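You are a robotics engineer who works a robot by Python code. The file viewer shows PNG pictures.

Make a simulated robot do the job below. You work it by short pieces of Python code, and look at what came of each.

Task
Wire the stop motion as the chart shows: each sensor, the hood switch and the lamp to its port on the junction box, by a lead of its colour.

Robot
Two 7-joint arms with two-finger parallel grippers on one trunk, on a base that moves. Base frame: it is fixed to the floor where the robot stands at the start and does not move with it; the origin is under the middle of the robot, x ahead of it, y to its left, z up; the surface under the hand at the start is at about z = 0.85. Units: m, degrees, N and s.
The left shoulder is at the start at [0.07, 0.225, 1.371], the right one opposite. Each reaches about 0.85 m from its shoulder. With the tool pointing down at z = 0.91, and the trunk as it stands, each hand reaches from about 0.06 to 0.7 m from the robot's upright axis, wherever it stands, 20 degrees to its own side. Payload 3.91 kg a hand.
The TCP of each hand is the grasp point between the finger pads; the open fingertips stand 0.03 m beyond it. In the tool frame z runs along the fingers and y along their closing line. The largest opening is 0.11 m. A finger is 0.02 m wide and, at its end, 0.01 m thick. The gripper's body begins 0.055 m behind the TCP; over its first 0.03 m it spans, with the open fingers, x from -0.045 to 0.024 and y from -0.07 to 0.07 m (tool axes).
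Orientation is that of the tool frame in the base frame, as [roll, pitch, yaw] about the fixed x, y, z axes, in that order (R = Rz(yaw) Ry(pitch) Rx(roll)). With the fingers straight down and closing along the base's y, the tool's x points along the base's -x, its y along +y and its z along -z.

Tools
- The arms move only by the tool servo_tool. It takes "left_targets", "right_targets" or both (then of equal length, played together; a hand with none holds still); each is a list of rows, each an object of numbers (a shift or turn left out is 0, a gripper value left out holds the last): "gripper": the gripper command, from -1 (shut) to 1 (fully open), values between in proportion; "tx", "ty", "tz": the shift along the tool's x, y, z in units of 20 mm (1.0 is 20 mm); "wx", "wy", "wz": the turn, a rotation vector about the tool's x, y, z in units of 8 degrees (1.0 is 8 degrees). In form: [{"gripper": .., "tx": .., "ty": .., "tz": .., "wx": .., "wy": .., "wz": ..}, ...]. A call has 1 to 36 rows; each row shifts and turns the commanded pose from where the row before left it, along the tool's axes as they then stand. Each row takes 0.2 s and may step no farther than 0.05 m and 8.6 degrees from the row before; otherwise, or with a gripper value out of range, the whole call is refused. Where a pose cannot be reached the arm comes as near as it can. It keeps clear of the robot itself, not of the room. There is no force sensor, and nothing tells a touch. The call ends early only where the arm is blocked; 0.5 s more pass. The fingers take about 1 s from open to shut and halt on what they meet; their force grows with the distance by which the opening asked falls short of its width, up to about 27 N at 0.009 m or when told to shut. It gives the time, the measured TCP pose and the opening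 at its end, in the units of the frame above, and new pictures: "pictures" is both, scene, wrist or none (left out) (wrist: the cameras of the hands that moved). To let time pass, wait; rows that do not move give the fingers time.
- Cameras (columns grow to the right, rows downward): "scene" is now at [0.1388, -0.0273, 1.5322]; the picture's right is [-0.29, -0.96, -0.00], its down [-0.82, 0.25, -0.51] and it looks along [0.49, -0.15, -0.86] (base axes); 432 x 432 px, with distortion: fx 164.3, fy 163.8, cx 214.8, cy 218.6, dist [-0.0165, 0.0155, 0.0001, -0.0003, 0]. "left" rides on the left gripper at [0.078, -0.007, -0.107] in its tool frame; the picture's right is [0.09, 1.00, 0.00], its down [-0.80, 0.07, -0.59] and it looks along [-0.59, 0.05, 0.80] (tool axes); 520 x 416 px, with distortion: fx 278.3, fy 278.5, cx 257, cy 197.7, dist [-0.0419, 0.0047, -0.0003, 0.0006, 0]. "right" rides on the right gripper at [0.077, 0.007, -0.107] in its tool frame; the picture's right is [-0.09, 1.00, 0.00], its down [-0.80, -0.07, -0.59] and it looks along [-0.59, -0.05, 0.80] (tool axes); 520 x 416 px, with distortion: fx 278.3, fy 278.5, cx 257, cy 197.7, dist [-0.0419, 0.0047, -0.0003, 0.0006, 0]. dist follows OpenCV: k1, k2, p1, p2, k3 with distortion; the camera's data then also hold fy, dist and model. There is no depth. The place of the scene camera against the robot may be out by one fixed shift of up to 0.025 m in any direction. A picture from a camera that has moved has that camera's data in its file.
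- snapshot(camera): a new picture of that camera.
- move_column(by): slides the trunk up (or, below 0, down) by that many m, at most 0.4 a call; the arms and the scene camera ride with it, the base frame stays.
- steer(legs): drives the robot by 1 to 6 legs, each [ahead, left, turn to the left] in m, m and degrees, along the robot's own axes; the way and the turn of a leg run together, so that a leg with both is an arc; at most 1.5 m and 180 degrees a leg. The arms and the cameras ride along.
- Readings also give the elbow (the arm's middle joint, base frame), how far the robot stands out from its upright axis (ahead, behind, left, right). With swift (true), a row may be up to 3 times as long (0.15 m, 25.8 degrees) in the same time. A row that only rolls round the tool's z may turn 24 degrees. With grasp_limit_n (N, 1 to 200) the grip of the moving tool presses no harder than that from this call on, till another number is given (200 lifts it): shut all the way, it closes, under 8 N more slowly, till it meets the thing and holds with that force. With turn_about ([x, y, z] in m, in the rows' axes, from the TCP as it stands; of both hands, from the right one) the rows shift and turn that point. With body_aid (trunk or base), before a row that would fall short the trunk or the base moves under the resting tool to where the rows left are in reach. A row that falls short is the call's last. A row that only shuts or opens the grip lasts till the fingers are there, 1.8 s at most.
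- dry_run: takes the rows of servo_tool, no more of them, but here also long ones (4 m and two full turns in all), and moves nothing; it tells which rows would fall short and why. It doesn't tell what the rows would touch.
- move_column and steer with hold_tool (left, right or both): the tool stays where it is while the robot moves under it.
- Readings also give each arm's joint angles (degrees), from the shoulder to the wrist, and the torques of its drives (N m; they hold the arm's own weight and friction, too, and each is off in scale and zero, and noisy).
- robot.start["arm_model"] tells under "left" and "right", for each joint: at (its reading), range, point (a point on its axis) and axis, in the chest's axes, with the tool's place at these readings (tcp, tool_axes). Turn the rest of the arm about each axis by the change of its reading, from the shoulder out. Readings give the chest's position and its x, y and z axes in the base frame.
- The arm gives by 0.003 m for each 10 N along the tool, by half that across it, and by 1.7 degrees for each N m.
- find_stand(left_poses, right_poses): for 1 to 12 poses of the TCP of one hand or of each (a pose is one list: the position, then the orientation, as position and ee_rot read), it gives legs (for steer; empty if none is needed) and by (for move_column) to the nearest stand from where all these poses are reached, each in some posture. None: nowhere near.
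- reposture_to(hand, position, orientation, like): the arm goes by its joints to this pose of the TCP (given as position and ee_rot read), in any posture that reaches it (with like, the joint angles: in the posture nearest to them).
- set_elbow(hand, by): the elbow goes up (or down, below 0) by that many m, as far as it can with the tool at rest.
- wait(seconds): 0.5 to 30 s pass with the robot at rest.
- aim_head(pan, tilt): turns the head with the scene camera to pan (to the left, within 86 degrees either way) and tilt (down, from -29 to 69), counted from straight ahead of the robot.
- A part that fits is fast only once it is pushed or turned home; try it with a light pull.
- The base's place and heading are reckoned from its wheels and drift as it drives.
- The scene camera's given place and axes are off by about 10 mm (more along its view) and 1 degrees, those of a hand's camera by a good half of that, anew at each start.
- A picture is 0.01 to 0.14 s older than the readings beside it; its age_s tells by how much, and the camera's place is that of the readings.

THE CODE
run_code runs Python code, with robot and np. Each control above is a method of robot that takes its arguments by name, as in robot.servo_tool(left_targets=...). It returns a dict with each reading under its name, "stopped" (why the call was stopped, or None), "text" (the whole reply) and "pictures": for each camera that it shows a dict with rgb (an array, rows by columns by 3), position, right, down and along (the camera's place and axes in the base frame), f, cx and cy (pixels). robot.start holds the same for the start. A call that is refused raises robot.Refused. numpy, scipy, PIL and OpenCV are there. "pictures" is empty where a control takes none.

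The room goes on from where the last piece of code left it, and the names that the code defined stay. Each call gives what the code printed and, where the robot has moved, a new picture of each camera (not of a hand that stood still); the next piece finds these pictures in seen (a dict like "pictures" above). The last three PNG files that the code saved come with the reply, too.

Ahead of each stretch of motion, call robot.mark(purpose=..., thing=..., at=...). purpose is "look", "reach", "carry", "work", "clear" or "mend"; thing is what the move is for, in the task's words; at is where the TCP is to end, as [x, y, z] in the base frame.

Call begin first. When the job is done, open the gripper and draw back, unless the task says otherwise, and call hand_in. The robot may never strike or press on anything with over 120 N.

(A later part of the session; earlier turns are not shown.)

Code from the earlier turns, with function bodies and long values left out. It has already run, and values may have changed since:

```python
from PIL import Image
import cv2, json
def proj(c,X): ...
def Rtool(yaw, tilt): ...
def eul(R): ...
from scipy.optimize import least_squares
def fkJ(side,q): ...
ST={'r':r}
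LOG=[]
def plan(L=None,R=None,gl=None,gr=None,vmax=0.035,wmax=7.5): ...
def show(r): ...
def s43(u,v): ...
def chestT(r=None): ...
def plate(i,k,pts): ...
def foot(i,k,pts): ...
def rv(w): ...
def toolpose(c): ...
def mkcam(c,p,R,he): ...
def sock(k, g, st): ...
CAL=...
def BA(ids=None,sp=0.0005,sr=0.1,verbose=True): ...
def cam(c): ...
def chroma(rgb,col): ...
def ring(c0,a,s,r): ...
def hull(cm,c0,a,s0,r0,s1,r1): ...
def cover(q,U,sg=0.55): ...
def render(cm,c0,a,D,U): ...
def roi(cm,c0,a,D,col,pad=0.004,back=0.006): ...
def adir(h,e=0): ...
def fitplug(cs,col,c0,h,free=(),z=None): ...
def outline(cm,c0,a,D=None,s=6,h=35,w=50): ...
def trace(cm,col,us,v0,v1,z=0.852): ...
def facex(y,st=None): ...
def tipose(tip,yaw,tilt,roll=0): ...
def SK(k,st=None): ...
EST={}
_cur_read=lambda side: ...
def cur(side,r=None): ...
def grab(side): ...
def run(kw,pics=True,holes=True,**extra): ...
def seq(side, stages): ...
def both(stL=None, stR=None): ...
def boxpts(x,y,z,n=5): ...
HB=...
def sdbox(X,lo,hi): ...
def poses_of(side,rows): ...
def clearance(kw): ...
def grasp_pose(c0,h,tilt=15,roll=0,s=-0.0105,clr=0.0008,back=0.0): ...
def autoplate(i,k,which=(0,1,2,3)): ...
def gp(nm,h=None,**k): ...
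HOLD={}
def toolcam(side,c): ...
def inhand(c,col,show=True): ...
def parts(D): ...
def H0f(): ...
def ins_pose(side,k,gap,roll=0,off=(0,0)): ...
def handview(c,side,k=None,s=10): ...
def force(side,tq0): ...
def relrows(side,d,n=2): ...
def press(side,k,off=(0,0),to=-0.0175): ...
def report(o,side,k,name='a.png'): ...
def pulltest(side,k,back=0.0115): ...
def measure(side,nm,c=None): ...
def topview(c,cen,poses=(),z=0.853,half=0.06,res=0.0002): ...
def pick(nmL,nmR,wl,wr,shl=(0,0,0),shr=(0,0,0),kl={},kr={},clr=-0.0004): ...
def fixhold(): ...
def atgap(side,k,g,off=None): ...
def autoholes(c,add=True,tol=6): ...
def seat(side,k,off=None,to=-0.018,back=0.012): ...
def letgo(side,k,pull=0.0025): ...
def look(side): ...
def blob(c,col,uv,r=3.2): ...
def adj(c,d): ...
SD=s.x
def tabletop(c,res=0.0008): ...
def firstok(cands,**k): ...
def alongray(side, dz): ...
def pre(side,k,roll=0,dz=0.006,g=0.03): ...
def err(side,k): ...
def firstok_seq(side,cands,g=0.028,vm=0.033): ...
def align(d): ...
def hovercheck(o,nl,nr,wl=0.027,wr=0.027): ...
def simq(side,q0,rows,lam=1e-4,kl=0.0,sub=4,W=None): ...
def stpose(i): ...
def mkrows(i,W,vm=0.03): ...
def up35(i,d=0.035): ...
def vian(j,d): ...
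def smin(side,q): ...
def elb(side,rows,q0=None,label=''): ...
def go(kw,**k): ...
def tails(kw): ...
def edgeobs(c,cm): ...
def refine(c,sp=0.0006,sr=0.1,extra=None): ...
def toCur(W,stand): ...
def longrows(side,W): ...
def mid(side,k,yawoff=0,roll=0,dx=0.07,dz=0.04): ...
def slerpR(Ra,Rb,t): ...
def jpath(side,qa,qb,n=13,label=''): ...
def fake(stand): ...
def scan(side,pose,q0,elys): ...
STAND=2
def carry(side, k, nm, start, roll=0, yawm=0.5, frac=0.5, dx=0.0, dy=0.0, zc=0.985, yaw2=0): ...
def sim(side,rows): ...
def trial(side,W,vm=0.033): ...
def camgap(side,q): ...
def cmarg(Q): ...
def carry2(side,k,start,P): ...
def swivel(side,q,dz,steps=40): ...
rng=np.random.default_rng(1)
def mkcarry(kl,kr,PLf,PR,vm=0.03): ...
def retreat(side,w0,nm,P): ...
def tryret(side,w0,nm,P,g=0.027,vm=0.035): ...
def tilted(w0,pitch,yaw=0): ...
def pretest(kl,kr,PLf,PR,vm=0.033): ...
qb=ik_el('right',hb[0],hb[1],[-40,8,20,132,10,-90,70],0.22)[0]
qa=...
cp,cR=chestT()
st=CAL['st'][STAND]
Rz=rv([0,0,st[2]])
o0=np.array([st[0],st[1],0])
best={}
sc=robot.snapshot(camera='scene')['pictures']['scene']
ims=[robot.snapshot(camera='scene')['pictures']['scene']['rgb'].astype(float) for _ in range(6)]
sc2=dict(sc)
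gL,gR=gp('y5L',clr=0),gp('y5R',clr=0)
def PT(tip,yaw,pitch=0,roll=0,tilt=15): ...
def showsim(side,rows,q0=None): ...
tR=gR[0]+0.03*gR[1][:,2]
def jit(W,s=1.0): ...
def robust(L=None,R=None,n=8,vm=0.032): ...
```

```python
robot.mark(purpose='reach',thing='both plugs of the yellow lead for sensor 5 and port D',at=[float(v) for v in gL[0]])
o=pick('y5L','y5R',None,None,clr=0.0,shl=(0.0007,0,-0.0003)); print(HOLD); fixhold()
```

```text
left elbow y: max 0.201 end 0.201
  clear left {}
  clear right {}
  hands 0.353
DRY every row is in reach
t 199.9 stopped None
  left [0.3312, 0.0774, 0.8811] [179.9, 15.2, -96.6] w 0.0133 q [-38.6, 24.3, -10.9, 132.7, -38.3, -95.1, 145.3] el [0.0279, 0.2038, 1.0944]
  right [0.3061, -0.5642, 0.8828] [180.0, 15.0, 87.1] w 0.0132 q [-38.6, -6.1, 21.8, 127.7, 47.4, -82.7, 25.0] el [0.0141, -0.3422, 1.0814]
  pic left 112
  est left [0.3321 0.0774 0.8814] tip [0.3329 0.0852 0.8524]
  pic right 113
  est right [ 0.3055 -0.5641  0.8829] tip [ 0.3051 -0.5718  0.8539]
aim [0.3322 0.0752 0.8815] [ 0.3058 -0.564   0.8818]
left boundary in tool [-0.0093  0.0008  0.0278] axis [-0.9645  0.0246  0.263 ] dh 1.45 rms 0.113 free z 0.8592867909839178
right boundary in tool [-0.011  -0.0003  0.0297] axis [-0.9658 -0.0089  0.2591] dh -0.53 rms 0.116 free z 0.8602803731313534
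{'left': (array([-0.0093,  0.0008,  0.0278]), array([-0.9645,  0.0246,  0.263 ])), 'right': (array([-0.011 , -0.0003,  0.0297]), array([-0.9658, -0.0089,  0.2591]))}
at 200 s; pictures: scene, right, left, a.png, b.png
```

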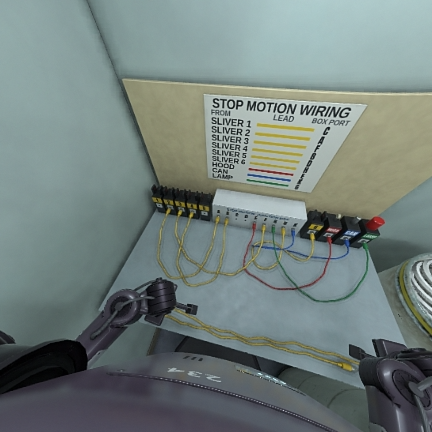

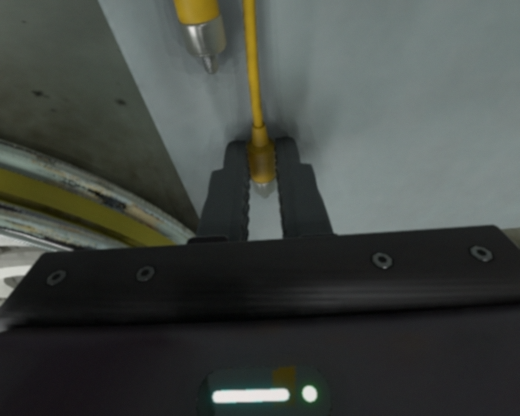

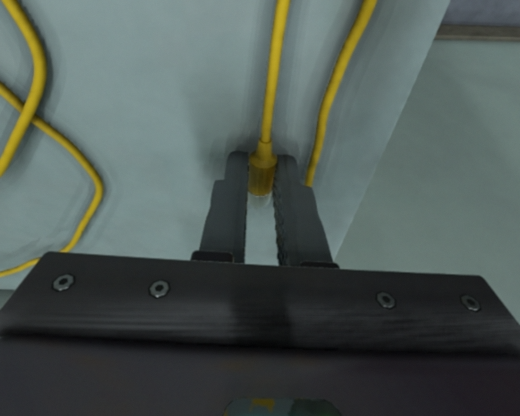

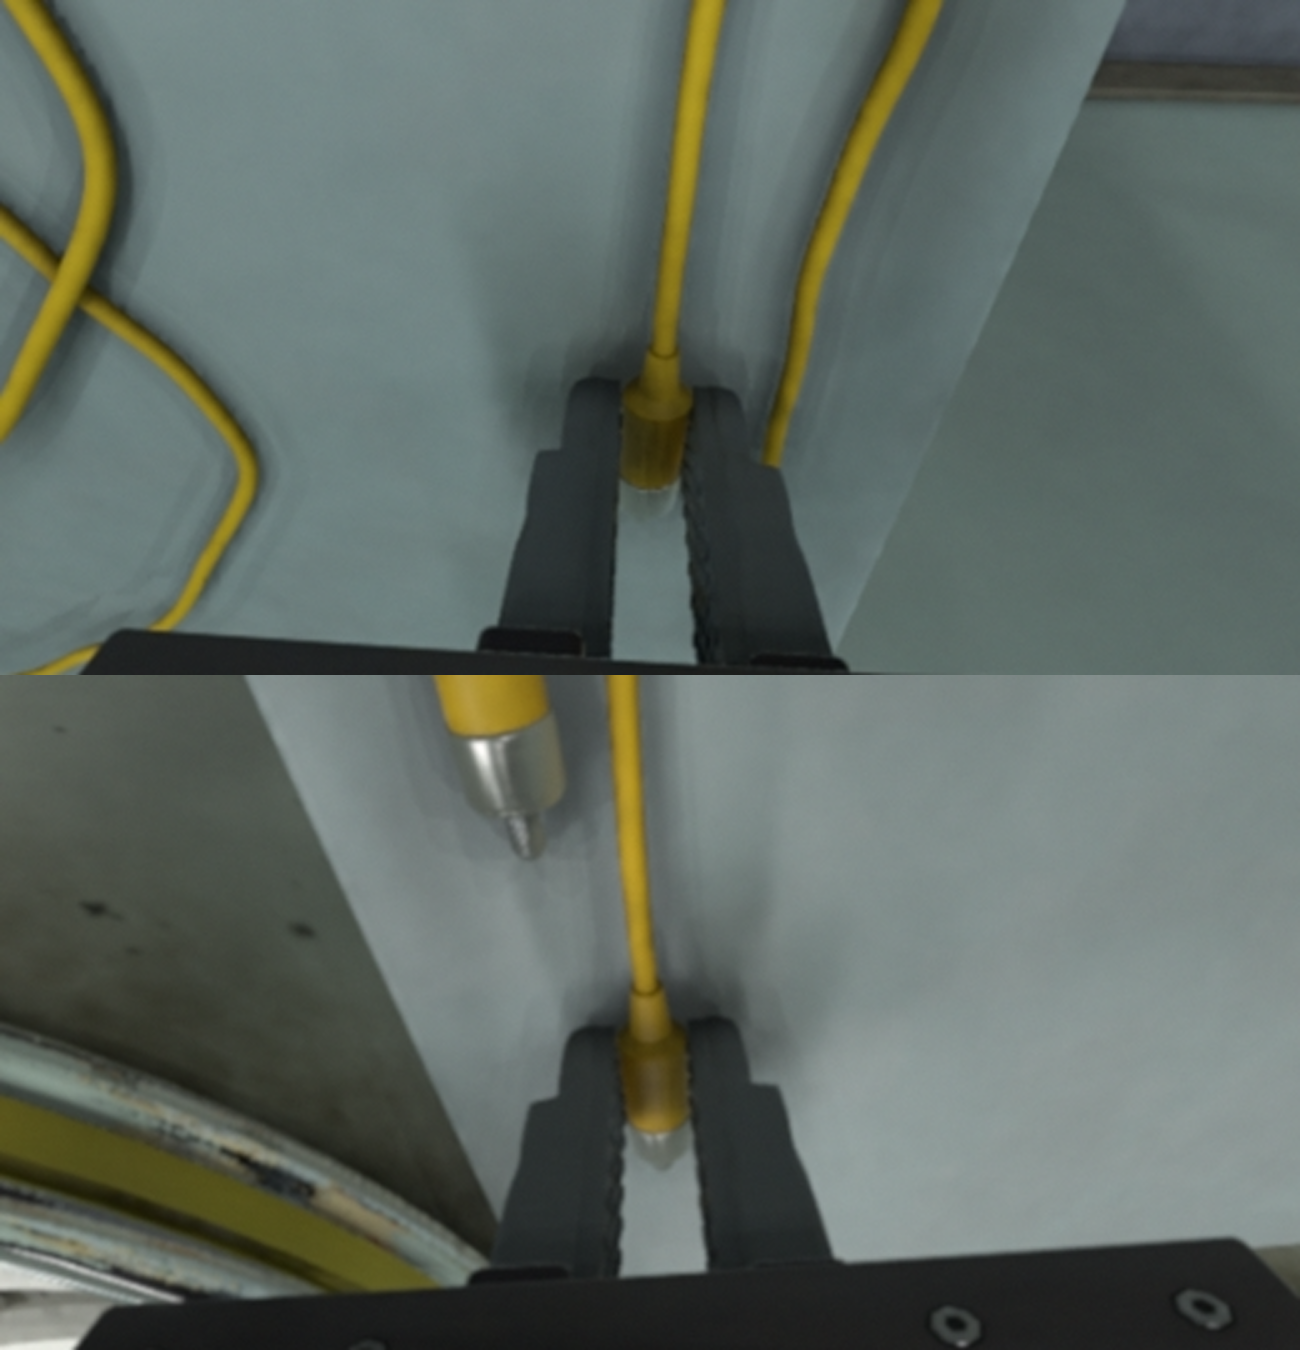

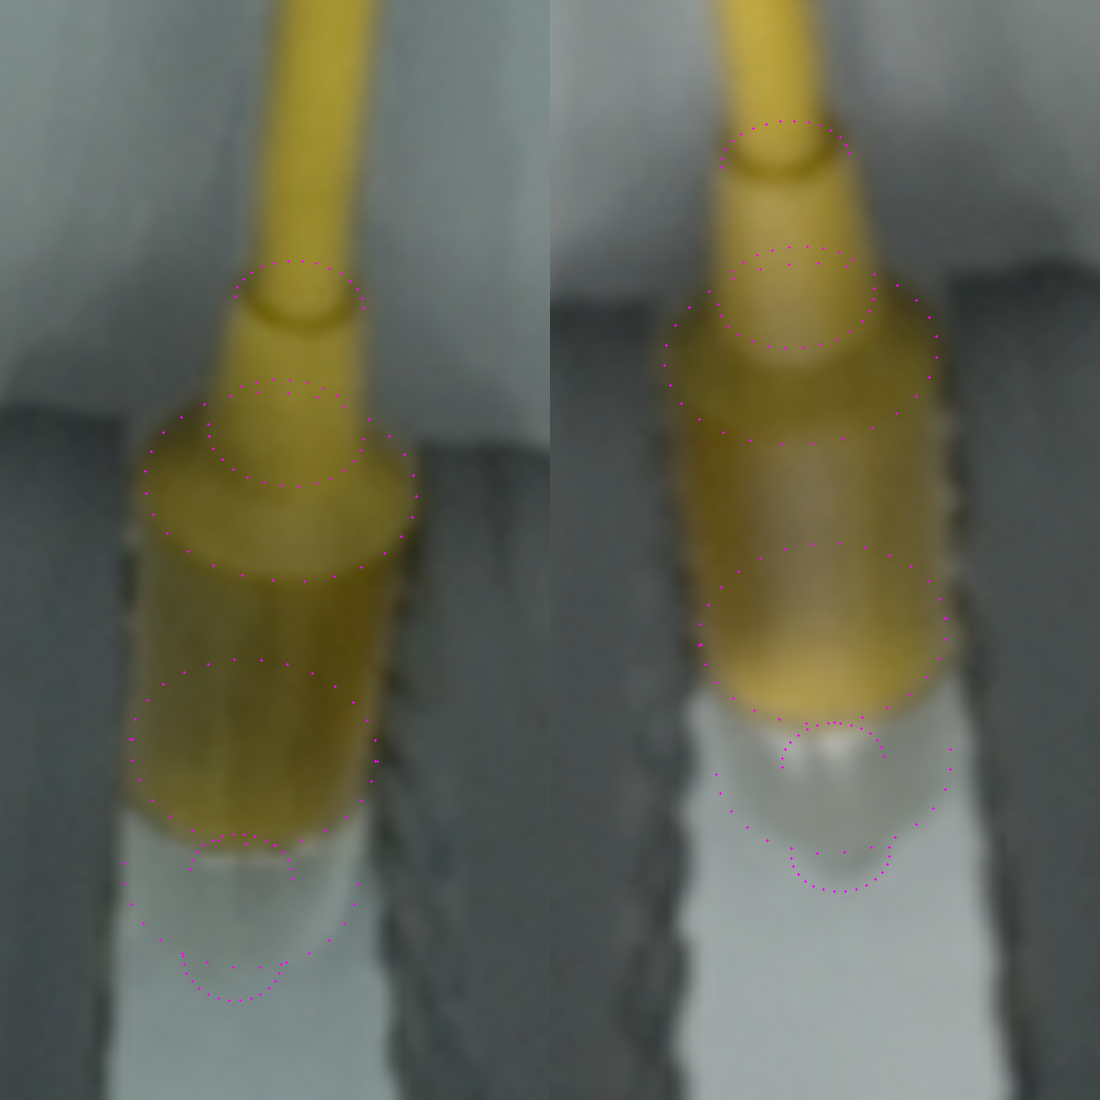

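```python
def setdepth(side,z):
    ct,at=HOLD[side]; c=np.array([0.078,-0.007 if side=='left' else 0.007,-0.107]); d=ct-c; n=ct+d*(z-ct[2])/d[2]; n[1]=ct[1]; HOLD[side]=(n,at)
setdepth('left',0.0282); setdepth('right',0.0292); print(HOLD)
tL=cur('left')[0]+0.03*cur('left')[1][:,2]; tR=cur('right')[0]+0.03*cur('right')[1][:,2]
WR1=[PT(tR+[0.02,0.004,0.035],-91,2),PT((0.43,-0.553,0.93),-80,2),PT((0.53,-0.52,0.95),-62,0)]
for WL1 in ([PT(tL+[0.02,-0.003,0.03],84,-2),PT((0.42,0.07,0.915),76,-6),PT((0.50,0.055,0.935),55,-8)],[PT(tL+[0.02,-0.003,0.03],84,-2,-2),PT((0.42,0.07,0.915),72,-6,-4),PT((0.50,0.055,0.935),50,-8,-2)]):
    kw=plan(L=WL1,R=WR1,vmax=0.03); print(len(kw['left_targets']),robot.dry_run(**kw)['text'][:200]); Q=showsim('left',kw['left_targets']); tails(kw); robust(WL1,WR1,n=6,vm=0.03)
    far=carry2('left','5',cur('left'),dict(yaw2=10,pf=-6))[2]
    def ikq5(side,pose,q0,q5):
        cp,cR=chestT()
        def f(q):
            a,B,J,pt=fkJ(side,q); return np.r_[(cR@a+cp-pose[0])*100,cv2.Rodrigues(cR@B@pose[1].T)[0][:,0]*20,(q[4]-q5)*0.01]
        s=least_squares(f,q0); return s.x
    qf=ikq5('left',far,[8,0,0,100,-5,-91,20],-5); jpath('left',Q[-1],qf)
```

```text
{'left': (array([-0.0096,  0.0002,  0.0282]), array([-0.9648,  0.    ,  0.263 ])), 'right': (array([-0.0107, -0.0003,  0.0292]), array([-0.9658,  0.    ,  0.2591]))}
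10 every row is in reach
     q4 [134 136 136 136 135 134 132 130 129 128]
     q5 [-38 -38 -38 -38 -39 -39 -41 -42 -43 -44]
     q6 [ -96  -98 -100 -102 -103 -104 -104 -103 -103 -103]
     q7 [144 141 138 134 130 126 120 114 110 109]
     el y [0.2  0.19 0.17 0.17 0.16 0.15 0.14 0.13 0.13 0.13] cam 346.3
  tails 0.611 [0.608 0.604 0.597 0.589 0.582 0.574 0.562 0.551 0.541 0.537]
   jittered: 0 of 6 fail []
 q [  4.   8. -15. 111.  -5. -94.  29.]
   tip x [0.5  0.51 0.52 0.53 0.54 0.55 0.56 0.57 0.58 0.59 0.6  0.61 0.62] 
   tip y [0.06 0.05 0.05 0.04 0.04 0.04 0.04 0.03 0.03 0.03 0.03 0.03 0.03] 
   tip z [0.936 0.936 0.935 0.935 0.935 0.936 0.937 0.938 0.939 0.94  0.942 0.944 0.946] 
   el y [0.13 0.13 0.13 0.13 0.12 0.12 0.12 0.12 0.12 0.12 0.12 0.12 0.12] 
   chest x [0.02 0.02 0.03 0.04 0.05 0.05 0.06 0.07 0.08 0.08 0.09 0.1  0.11] 
   chest y [0.27 0.27 0.27 0.27 0.27 0.27 0.27 0.26 0.26 0.26 0.26 0.26 0.26]
10 every row is in reach
     q4 [134 136 137 137 137 135 134 132 130 129]
     q5 [-38 -38 -38 -39 -39 -40 -42 -43 -44 -45]
     q6 [ -96  -97  -98  -98  -99 -100 -100 -100 -100 -100]
     q7 [143 139 133 128 122 117 112 107 103 102]
     el y [0.2  0.18 0.16 0.15 0.14 0.13 0.13 0.12 0.12 0.12] cam 305.7
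  tails 0.611 [0.608 0.604 0.597 0.589 0.582 0.574 0.563 0.552 0.542 0.538]
   jittered: 0 of 6 fail []
 q [  4.   8. -15. 111.  -5. -94.  29.]
   tip x [0.5  0.51 0.52 0.53 0.54 0.55 0.56 0.57 0.58 0.59 0.6  0.61 0.62] 
   tip y [0.06 0.05 0.05 0.04 0.04 0.04 0.04 0.03 0.03 0.03 0.03 0.03 0.03] 
   tip z [0.936 0.936 0.936 0.936 0.936 0.937 0.937 0.938 0.939 0.941 0.942 0.944 0.946] 
   el y [0.12 0.12 0.12 0.12 0.12 0.12 0.12 0.12 0.12 0.12 0.12 0.12 0.12] 
   chest x [0.01 0.01 0.02 0.03 0.04 0.05 0.06 0.07 0.07 0.08 0.09 0.1  0.11] 
   chest y [0.26 0.26 0.26 0.26 0.26 0.26 0.26 0.26 0.26 0.26 0.26 0.26 0.26]
at 200 s; pictures: scene
```

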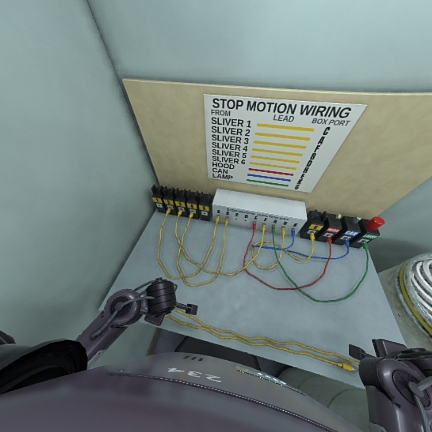

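```python
WL1=[PT(tL+[0.02,-0.003,0.03],84,-2),PT((0.42,0.07,0.915),76,-6),PT((0.50,0.055,0.935),55,-8)]
kw=plan(L=WL1,R=WR1,vmax=0.03); Q1=sim('left',kw['left_targets'])[0]
robot.mark(purpose='carry',thing='yellow lead to sensor 5 and port D',at=[float(v) for v in ins_pose('left','5',0.011)[0]])
clearance(kw); run(kw,pics=False); print(np.round(Q1[-1]))
print([round(float(np.linalg.norm(cur(s)[0]-W[-1][0])),4) for s,W in(('left',WL1),('right',WR1))])
sc=robot.snapshot(camera='scene')['pictures']['scene']; Image.fromarray(tabletop(adj(sc,SD))).save('a.png')
```

```text
clear left {}
  clear right {}
  hands 0.314
t 202.5 stopped None
  left [0.4924, 0.049, 0.9636] [-173.0, 19.5, -122.8] w 0.0133 q [-13.7, 8.1, -7.6, 128.4, -44.7, -102.8, 108.9] el [0.131, 0.1246, 1.0318]
  right [0.5232, -0.5144, 0.9763] [-179.9, 14.7, 118.0] w 0.0132 q [-7.8, 22.4, 2.1, 118.8, 32.7, -107.1, 33.4] el [0.1658, -0.4815, 1.0517]
[ -14.    9.   -8.  128.  -44. -103.  109.]
[0.0011, 0.0043]
at 202 s; pictures: scene, right, left, a.png
```

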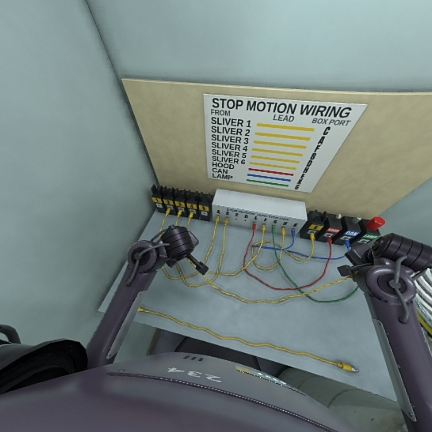

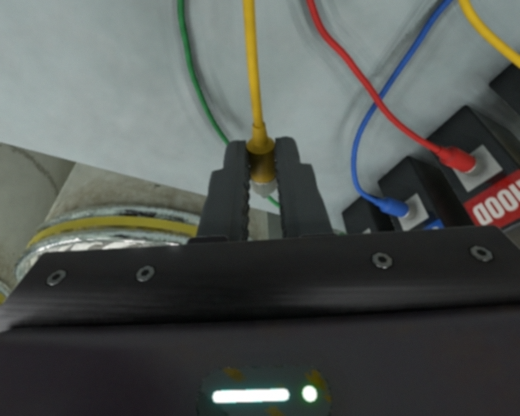

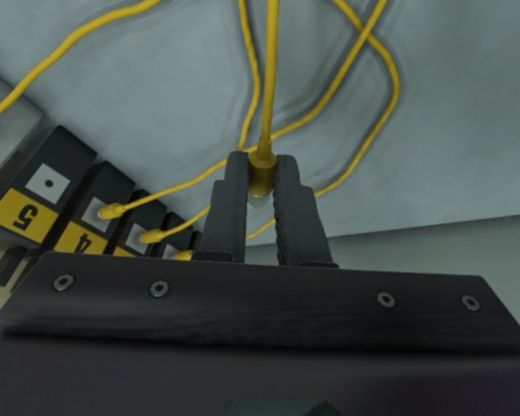

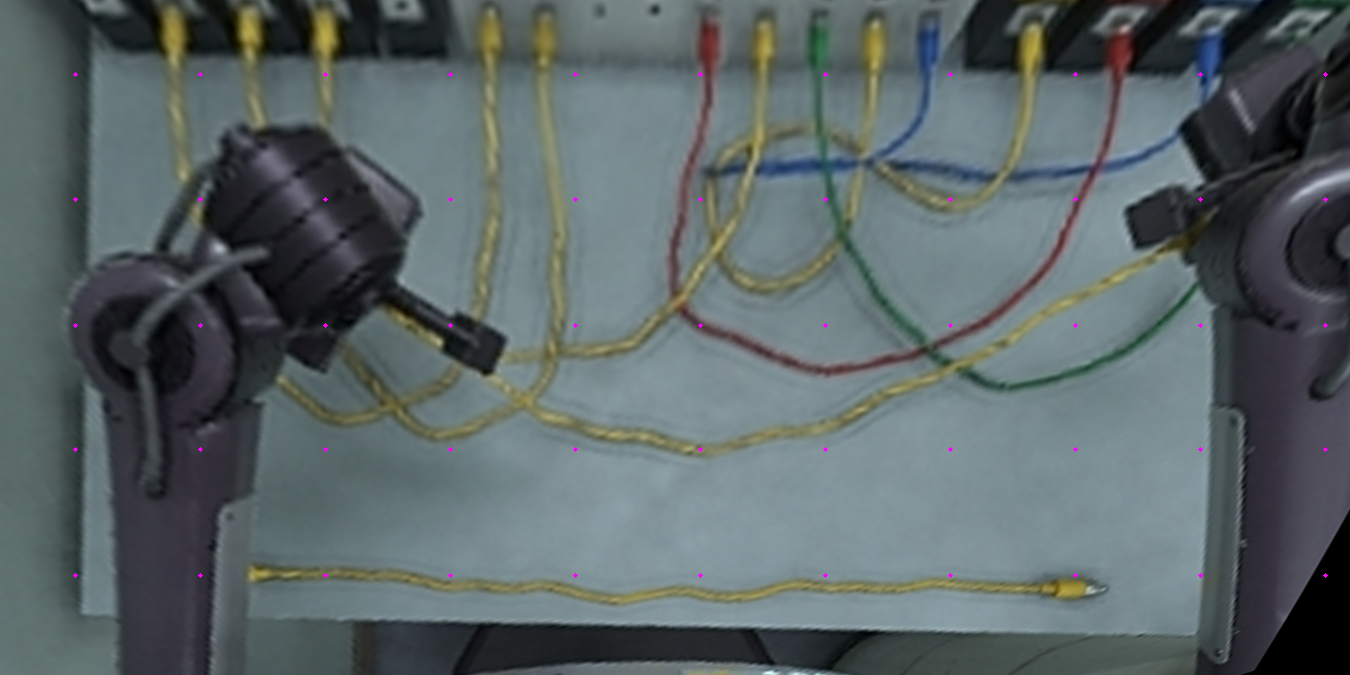

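```python
far=carry2('left','5',cur('left'),dict(yaw2=8,pf=-6,fz=0.03))[2]
qf=ikq5('left',far,[8,0,0,100,-5,-91,20],-8); qa=np.array(ST['r']['left_joint angles']); jpath('left',qa,qf,n=7)
r=robot.reposture_to(hand='left',position=[float(v) for v in far[0]],orientation=[float(v) for v in eul(far[1])],like=[float(v) for v in qf]); ST['r']=r; EST.pop('left',None); show(r)
WL=pre('left','5'); WR=[PT((0.60,-0.35,0.955),-30,-1),PT((0.635,-0.175,0.945),0,-2)]+pre('right','D')
kw=both([(None,0,None),(WL,0.02,None)],[(WR[:2],0.033,None),(WR[2:],0.02,None)]) if False else plan(L=WL,R=WR,vmax=0.03)
print(len(kw['left_targets']),robot.dry_run(**kw)['text'][:200]); showsim('left',kw['left_targets']); showsim('right',kw['right_targets']); tails(kw)
good=robust(WL+[ins_pose('left','5',-0.009)],WR+[ins_pose('right','D',-0.009)],n=8,vm=0.03); good=robust(WL,WR,n=8,vm=0.03)
```

```text
q [  3.   7. -13. 111.  -8. -93.  29.]
   tip x [0.5  0.52 0.54 0.56 0.58 0.6  0.62] 
   tip y [0.06 0.05 0.04 0.04 0.03 0.03 0.03] 
   tip z [0.937 0.935 0.935 0.935 0.936 0.938 0.941] 
   el y [0.12 0.12 0.12 0.12 0.12 0.12 0.11] 
   chest x [0.02 0.03 0.04 0.06 0.07 0.09 0.1 ] 
   chest y [0.27 0.26 0.26 0.26 0.26 0.26 0.26]
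t 205.1 stopped None
  left [0.6129, 0.0247, 0.9689] [179.9, 21.3, -172.9] w 0.0133 q [2.4, 6.7, -12.7, 112.3, -8.7, -93.0, 29.4] el [0.216, 0.1152, 1.0285]
  right [0.5245, -0.5146, 0.9777] [-179.9, 14.7, 118.0] w 0.0132 q [-7.7, 22.4, 2.2, 118.8, 32.7, -107.2, 33.4] el [0.1708, -0.4826, 1.0512]
15 every row is in reach
     q4 [112 111 109 108 107 105 104 102 101  99  98  96  95  94  94]
     q5 [ -9  -9 -10 -10 -11 -11 -12 -12 -13 -13 -13 -13 -13 -13 -13]
     q6 [-93 -93 -93 -93 -93 -93 -93 -93 -93 -93 -93 -92 -92 -92 -91]
     q7 [29 28 26 25 24 23 21 20 19 18 18 18 18 18 18]
     el y [0.11 0.11 0.11 0.1  0.1  0.09 0.09 0.09 0.08 0.08 0.08 0.08 0.08 0.08 0.08] cam 11.8
     q4 [119 119 119 118 117 115 113 111 109 107 104 100  95  87  84]
     q5 [32 30 28 27 25 23 21 20 18 17 15 13 13 12 12]
     q6 [-107 -107 -106 -106 -105 -105 -104 -103 -102 -101 -100  -98  -96  -93  -91]
     q7 [33 34 33 33 32 31 30 29 28 27 25 23 23 23 22]
     el y [-0.48 -0.48 -0.47 -0.47 -0.46 -0.45 -0.44 -0.43 -0.42 -0.4  -0.39 -0.37 -0.36 -0.34 -0.34] cam 13.1
  tails 0.531 [0.516 0.489 0.462 0.435 0.409 0.382 0.355 0.328 0.301 0.274 0.246 0.219 0.198 0.185 0.185]
   jittered: 0 of 8 fail []
   jittered: 0 of 8 fail []
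at 205 s; pictures: scene, left
```

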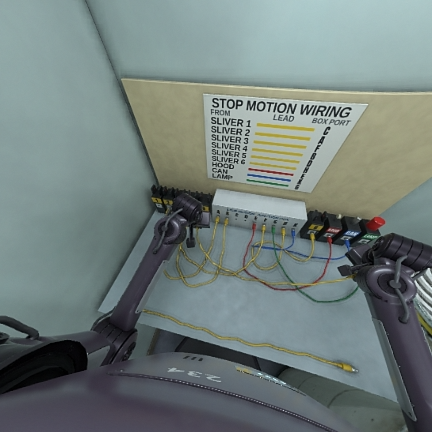

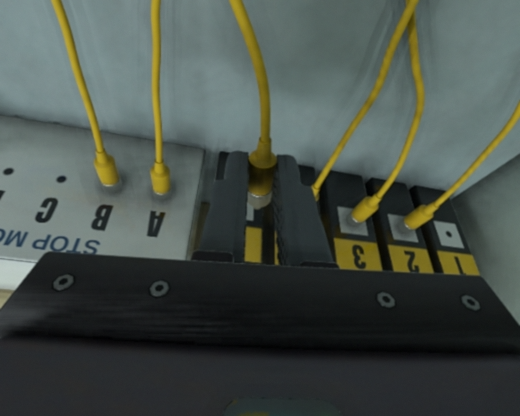

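```python
robot.mark(purpose='carry',thing='yellow lead to sensor 5 and port D',at=[float(v) for v in WR[-1][0]])
o=go(kw)
if o: Image.fromarray(np.hstack([handview(o['left'],'left','5'),handview(o['right'],'right','D')])).save('b.png')
```

```text
left elbow y: max 0.114 end 0.081
  clear left {}
  clear right {}
  hands 0.069
DRY every row is in reach
t 209.2 stopped None
  left [0.6683, 0.0268, 0.9353] [180.0, 15.2, 178.8] w 0.0133 q [12.8, -0.4, -6.0, 94.0, -13.1, -91.5, 17.7] el [0.2706, 0.0826, 1.0373]
  right [0.6659, -0.158, 0.9362] [180.0, 15.1, 179.1] w 0.0132 q [21.0, -3.0, -32.2, 84.6, 11.1, -91.1, 22.4] el [0.3072, -0.3373, 1.0524]
  pic left 114
    114 C [ 26.73 199.36] d [-0.38  0.32]
    114 5 [254.4  214.64] d [0.65 0.41]
   refine 114 [ 0.14  0.03 -0.53] [-0.07  0.02 -0.  ] holes 2 edges 62 rms 0.9
  est left [0.67   0.027  0.9349] tip [0.6778 0.0268 0.9059]
  pic right 115
    115 D [265.49 202.51] d [-0.03 -0.19]
  est right [ 0.6665 -0.1588  0.9361] tip [ 0.6744 -0.1589  0.9072]
   left 5 gap 10.6 mm lateral 0.89 vertical 0.60 axis [-0.09 -0.05]
   right D gap 9.1 mm lateral -0.26 vertical 1.28 axis [0.12 0.18]
at 209 s; pictures: scene, right, left, a.png, b.png
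```

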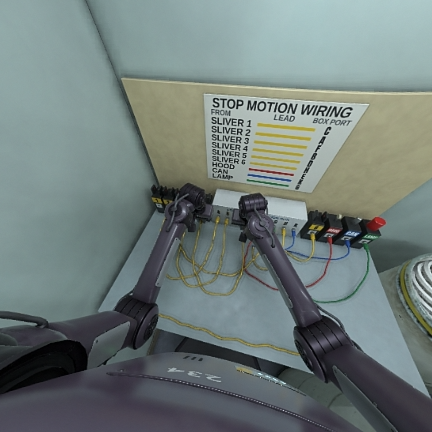

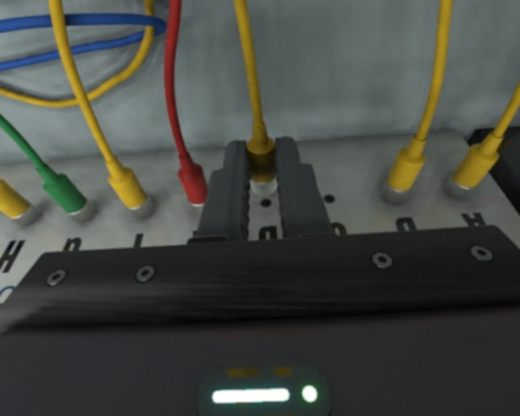

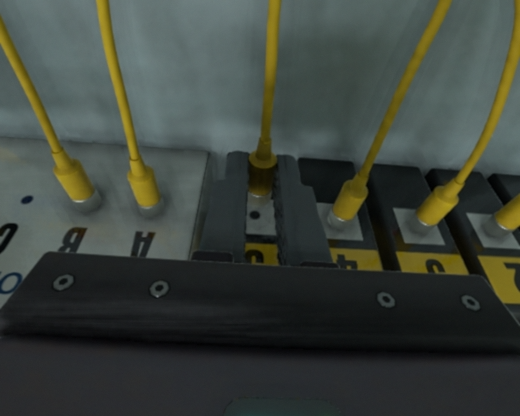

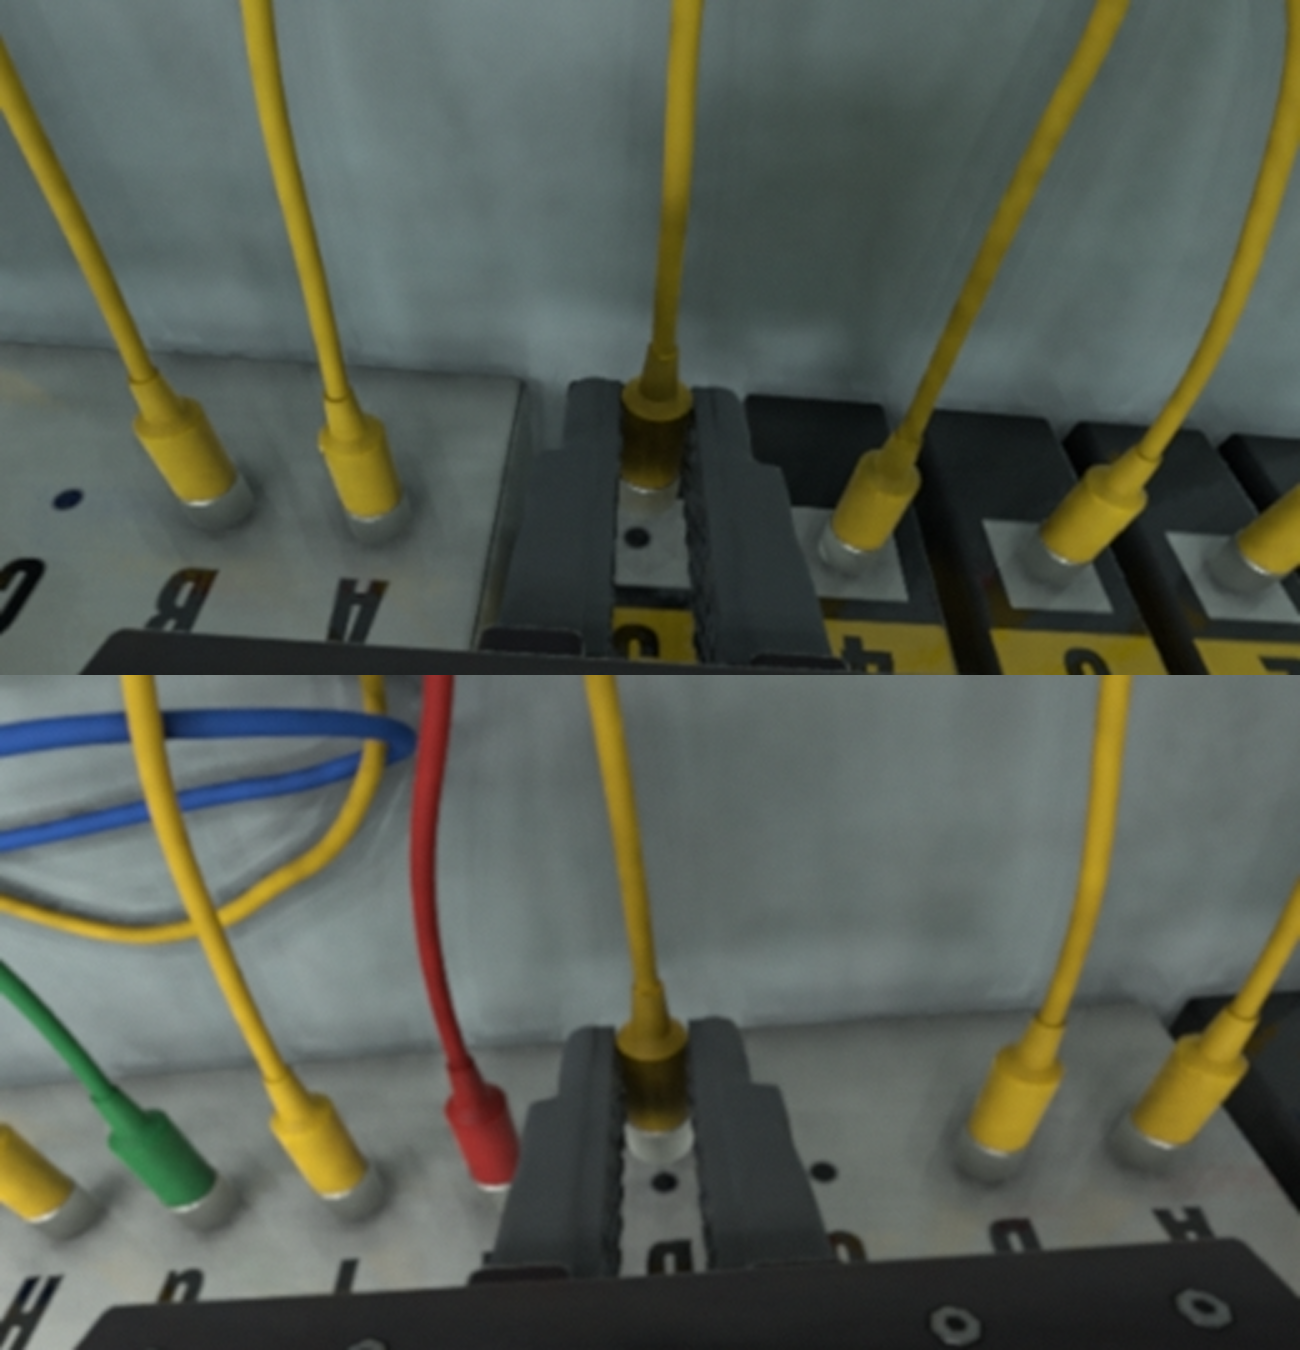

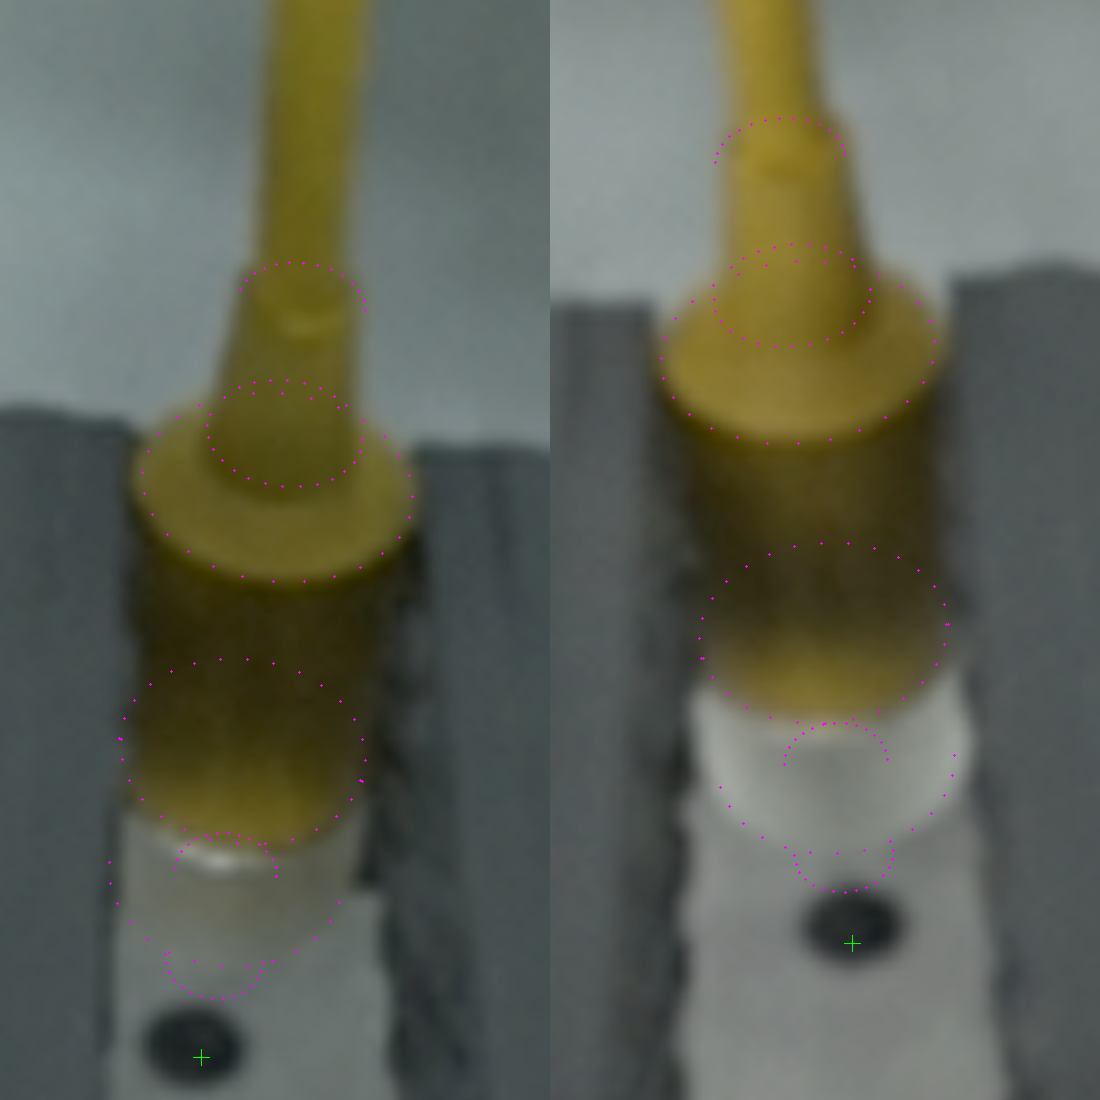

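```python
def facemap(c,cm,y0,y1,z0=0.893,z1=0.95,res=0.0003):
    ys=np.arange(y0,y1,-res);zs=np.arange(z1,z0,-res);Y,Z=np.meshgrid(ys,zs); X=facex(Y,c['stand'])
    uv=proj(cm,np.c_[X.ravel(),Y.ravel(),Z.ravel()]).astype(np.float32).reshape(Y.shape+(2,))
    return cv2.remap(c['rgb'],uv[...,0],uv[...,1],cv2.INTER_CUBIC)
ims=[facemap(LOG[i],cam(LOG[i]),0.0,-0.38) for i in (92,109,114,115,81)]
Image.fromarray(np.vstack(ims)).save('a.png')
```

```text
at 209 s; pictures: a.png
```

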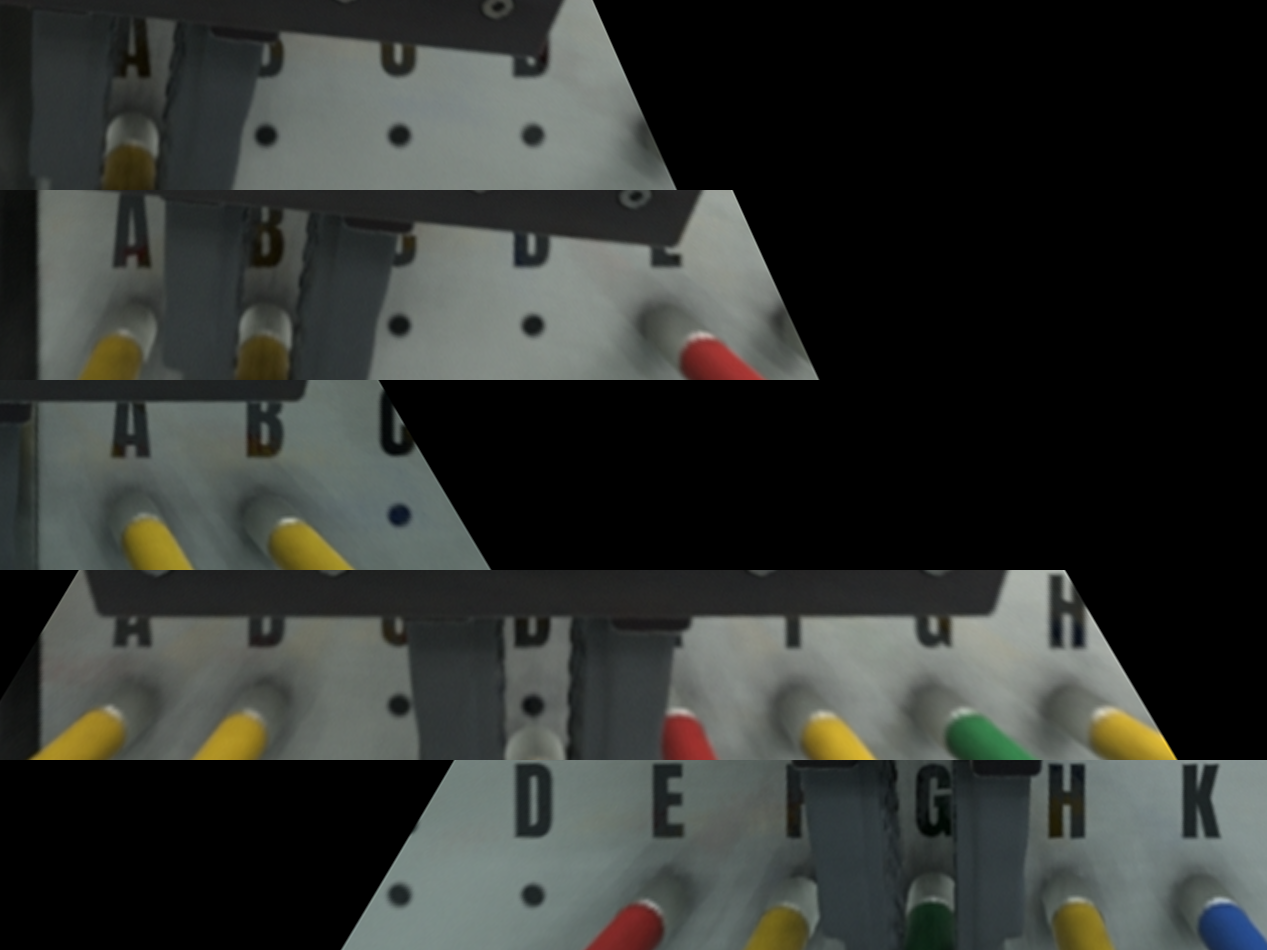

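```python
FY0,FY1,FZ1,FRES=0.0,-0.38,0.95,0.0003
TEMPL=facemap(LOG[115],cam(LOG[115]),FY0,FY1).astype(np.float32).mean(2)
PATCH={'A':(132,72,26,16),'B':(266,72,26,16),'F':(793,72,20,16),'G':(933,72,26,16),'H':(1067,66,26,22),'holeC':(399,135,15,16),'holeD':(532,135,16,15)}
def face_refine(c,side,skip=()):
    p,R=toolpose(c); he=CAL['he'][side]; x=CAL['dp'].get(c['id'],np.zeros(6)).copy()
    for it in range(2):
        cm=mkcam(c,p+x[:3],rv(x[3:])@R,he); F=facemap(c,cm,FY0,FY1).astype(np.float32).mean(2); X=[];U=[];info={}
        for k,(u,v,hw,hh) in PATCH.items():
            if k in skip: continue
            T=TEMPL[v-hh:v+hh+1,u-hw:u+hw+1]; s=9; S=F[v-hh-s:v+hh+1+s,u-hw-s:u+hw+1+s]
            m=cv2.matchTemplate(S,T,cv2.TM_CCOEFF_NORMED); j,i=np.unravel_index(m.argmax(),m.shape)
            if m.max()<0.88 or not(0<j<2*s and 0<i<2*s): continue
            di=i-s+0.5*(m[j,i-1]-m[j,i+1])/(m[j,i-1]-2*m[j,i]+m[j,i+1]); dj=j-s+0.5*(m[j-1,i]-m[j+1,i])/(m[j-1,i]-2*m[j,i]+m[j+1,i])
            W3=lambda a,b:np.array([facex(FY0-a*FRES),FY0-a*FRES,FZ1-b*FRES])
            X.append(W3(u,v)); U.append(proj(cm,W3(u+di,v+dj))[0]); info[k]=(round(di*0.3,2),round(dj*0.3,2))
        if len(X)<2: print('   face: too few',info); break
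        def f(d): return np.r_[d[:3]/0.0008,d[3:]/np.radians(0.1),((proj(mkcam(c,p+d[:3],rv(d[3:])@R,he),np.array(X))-np.array(U))/0.25).ravel()]
        x=least_squares(f,x,x_scale=0.001,loss='soft_l1',f_scale=2.0).x
    print('   face',info,np.round(x[:3]*1000,2)); CAL['dp'][c['id']]=x; cm=cam(c); EST[side]=(cm['p'],cm['R'])
robot.mark(purpose='carry',thing='yellow lead plugs up to the holes of sensor 5 and port D',at=[float(v) for v in atgap('right','D',0.003)[0]])
o=align({'left':'5','right':'D'}); face_refine(o['right'],'right',skip=('holeD',))
Image.fromarray(np.hstack([handview(o['left'],'left','5'),handview(o['right'],'right','D')])).save('b.png')
```

```text
t 210.1 stopped None
  left [0.6773, 0.0248, 0.9359] [180.0, 15.2, 178.8] w 0.0133 q [14.4, -0.4, -6.3, 92.0, -12.8, -91.0, 17.8] el [0.2767, 0.0782, 1.0381]
  right [0.6737, -0.158, 0.934] [180.0, 15.1, 179.1] w 0.0132 q [22.0, -3.6, -31.7, 82.9, 10.8, -90.5, 22.1] el [0.3132, -0.3391, 1.0547]
  pic left 116
    116 C [ 22.   190.78] d [-2.12 -1.17]
   refine 116 [ 1.03  0.42 -0.23] [-0.02  0.    0.08] holes 1 edges 56 rms 0.2
  est left [0.6788 0.0244 0.9348] tip [0.6866 0.0243 0.9058]
  pic right 117
    117 C [329.44 193.14] d [ 0.02 -0.61]
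   refine 117 [ 0.22 -0.04  0.27] [ 0.   -0.01 -0.  ] holes 1 edges 0 rms 0.08
  est right [ 0.6737 -0.1582  0.9348] tip [ 0.6815 -0.1583  0.9058]
   left 5 gap 1.7 mm lateral -1.47 vertical 0.47 axis [ 0.   -0.05]
   right D gap 2.0 mm lateral 0.49 vertical -0.13 axis [0.14 0.16]
   face {'A': (np.float64(-0.0), np.float64(0.04)), 'B': (np.float64(0.02), np.float64(-0.06)), 'F': (np.float64(0.01), np.float64(-0.03)), 'G': (np.float64(-0.02), np.float64(0.03)), 'holeC': (np.float64(-0.04), np.float64(0.04))} [-0.21 -0.19  0.54]
   left 5 gap 1.7 mm lateral -1.47 vertical 0.47 axis [ 0.   -0.05]
   right D gap 2.4 mm lateral 0.33 vertical 0.14 axis [0.14 0.16]
at 210 s; pictures: scene, right, left, b.png
```

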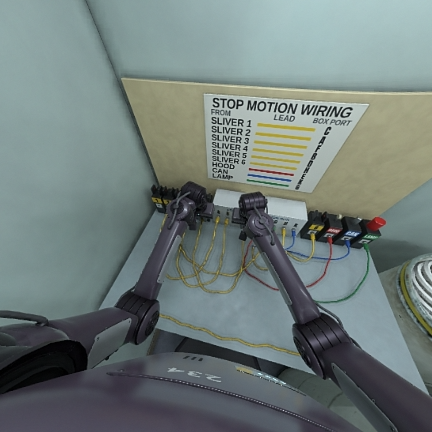

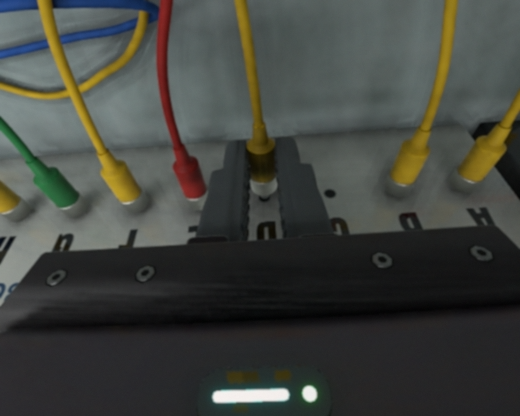

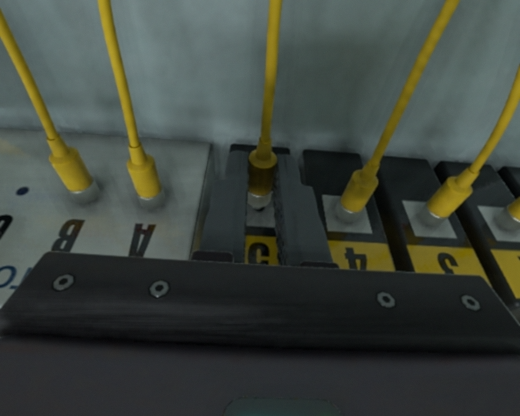

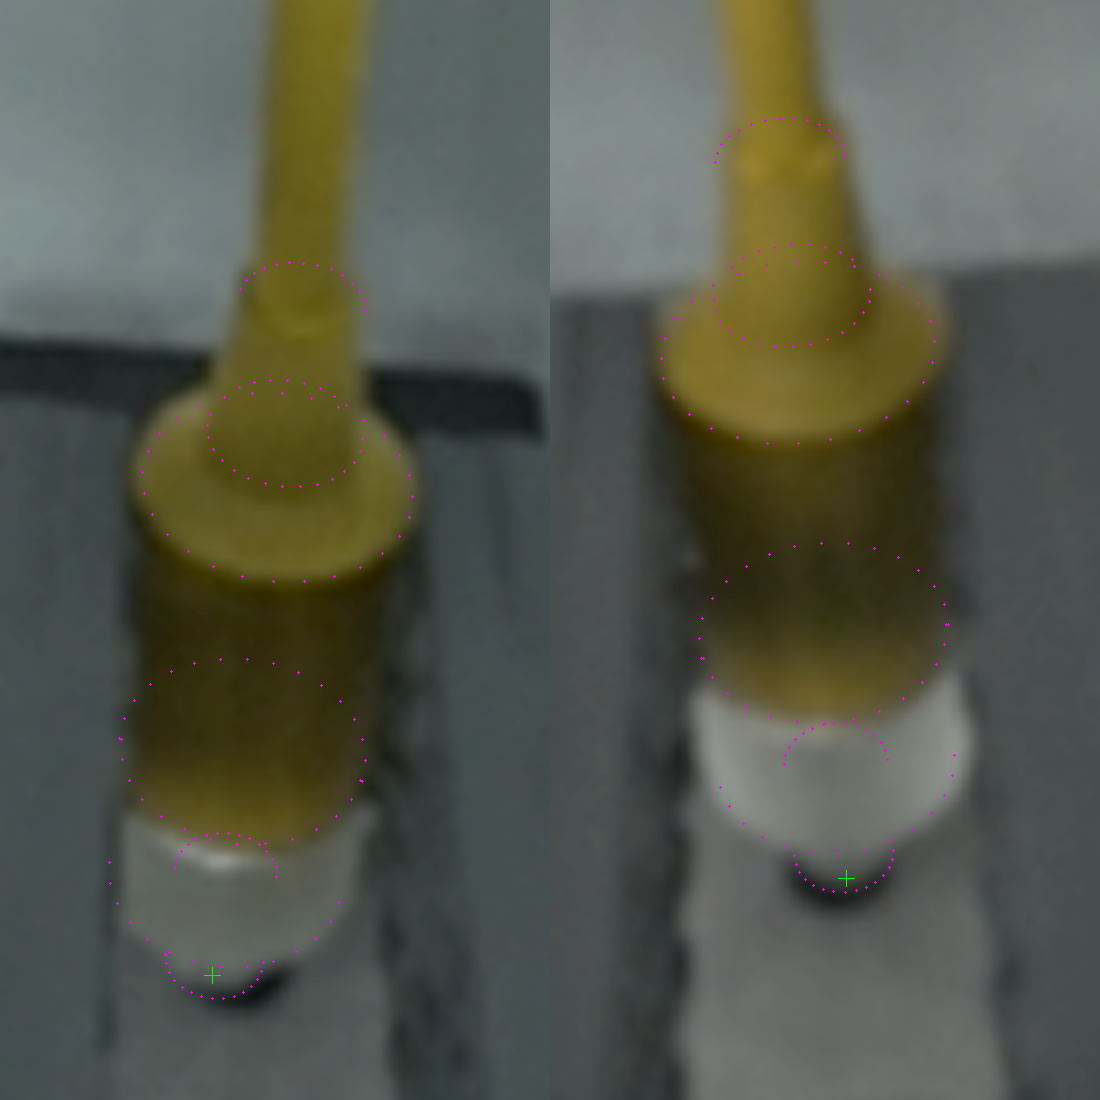

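```python
robot.mark(purpose='work',thing='yellow lead plug into port D: press home and pull lightly',at=[float(v) for v in atgap('right','D',-0.009)[0]])
o=seat('right','D',back=0.0135)
if o: face_refine(o['right'],'right',skip=('holeD',)); Image.fromarray(handview(o['right'],'right','D')).save('a.png')
```

```text
DRY every row is in reach
t 212.3 stopped None
  left [0.6781, 0.0238, 0.9345] [180.0, 15.1, 178.8] w 0.0133 q [14.5, -0.5, -6.3, 91.9, -12.8, -91.0, 17.8] el [0.2787, 0.0804, 1.0376]
  right [0.6835, -0.1587, 0.9346] [-180.0, 15.4, 178.7] w 0.0132 q [23.2, -4.3, -30.9, 80.9, 10.6, -89.7, 21.9] el [0.3211, -0.3338, 1.0598]
  pic right 118
    118 C [332.77 181.28] d [ 0.91 -1.43]
   refine 118 [ 0.57 -0.53  0.48] [ 0.   -0.01 -0.02] holes 1 edges 0 rms 0.19
  est right [ 0.6833 -0.159   0.9353] tip [ 0.6913 -0.1592  0.9063]
   right D gap -7.8 mm lateral -0.30 vertical 0.48 axis [-0.16  0.42]
   force [-4.1  0.4  0.4]
   face {'A': (np.float64(0.03), np.float64(0.07)), 'B': (np.float64(0.01), np.float64(-0.09)), 'F': (np.float64(0.03), np.float64(-0.03)), 'G': (np.float64(0.03), np.float64(0.07)), 'holeC': (np.float64(-0.13), np.float64(0.02))} [ 1.12 -0.45  0.06]
   right D gap -8.3 mm lateral -0.17 vertical 0.05 axis [-0.07  0.42]
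at 212 s; pictures: scene, right, a.png
```

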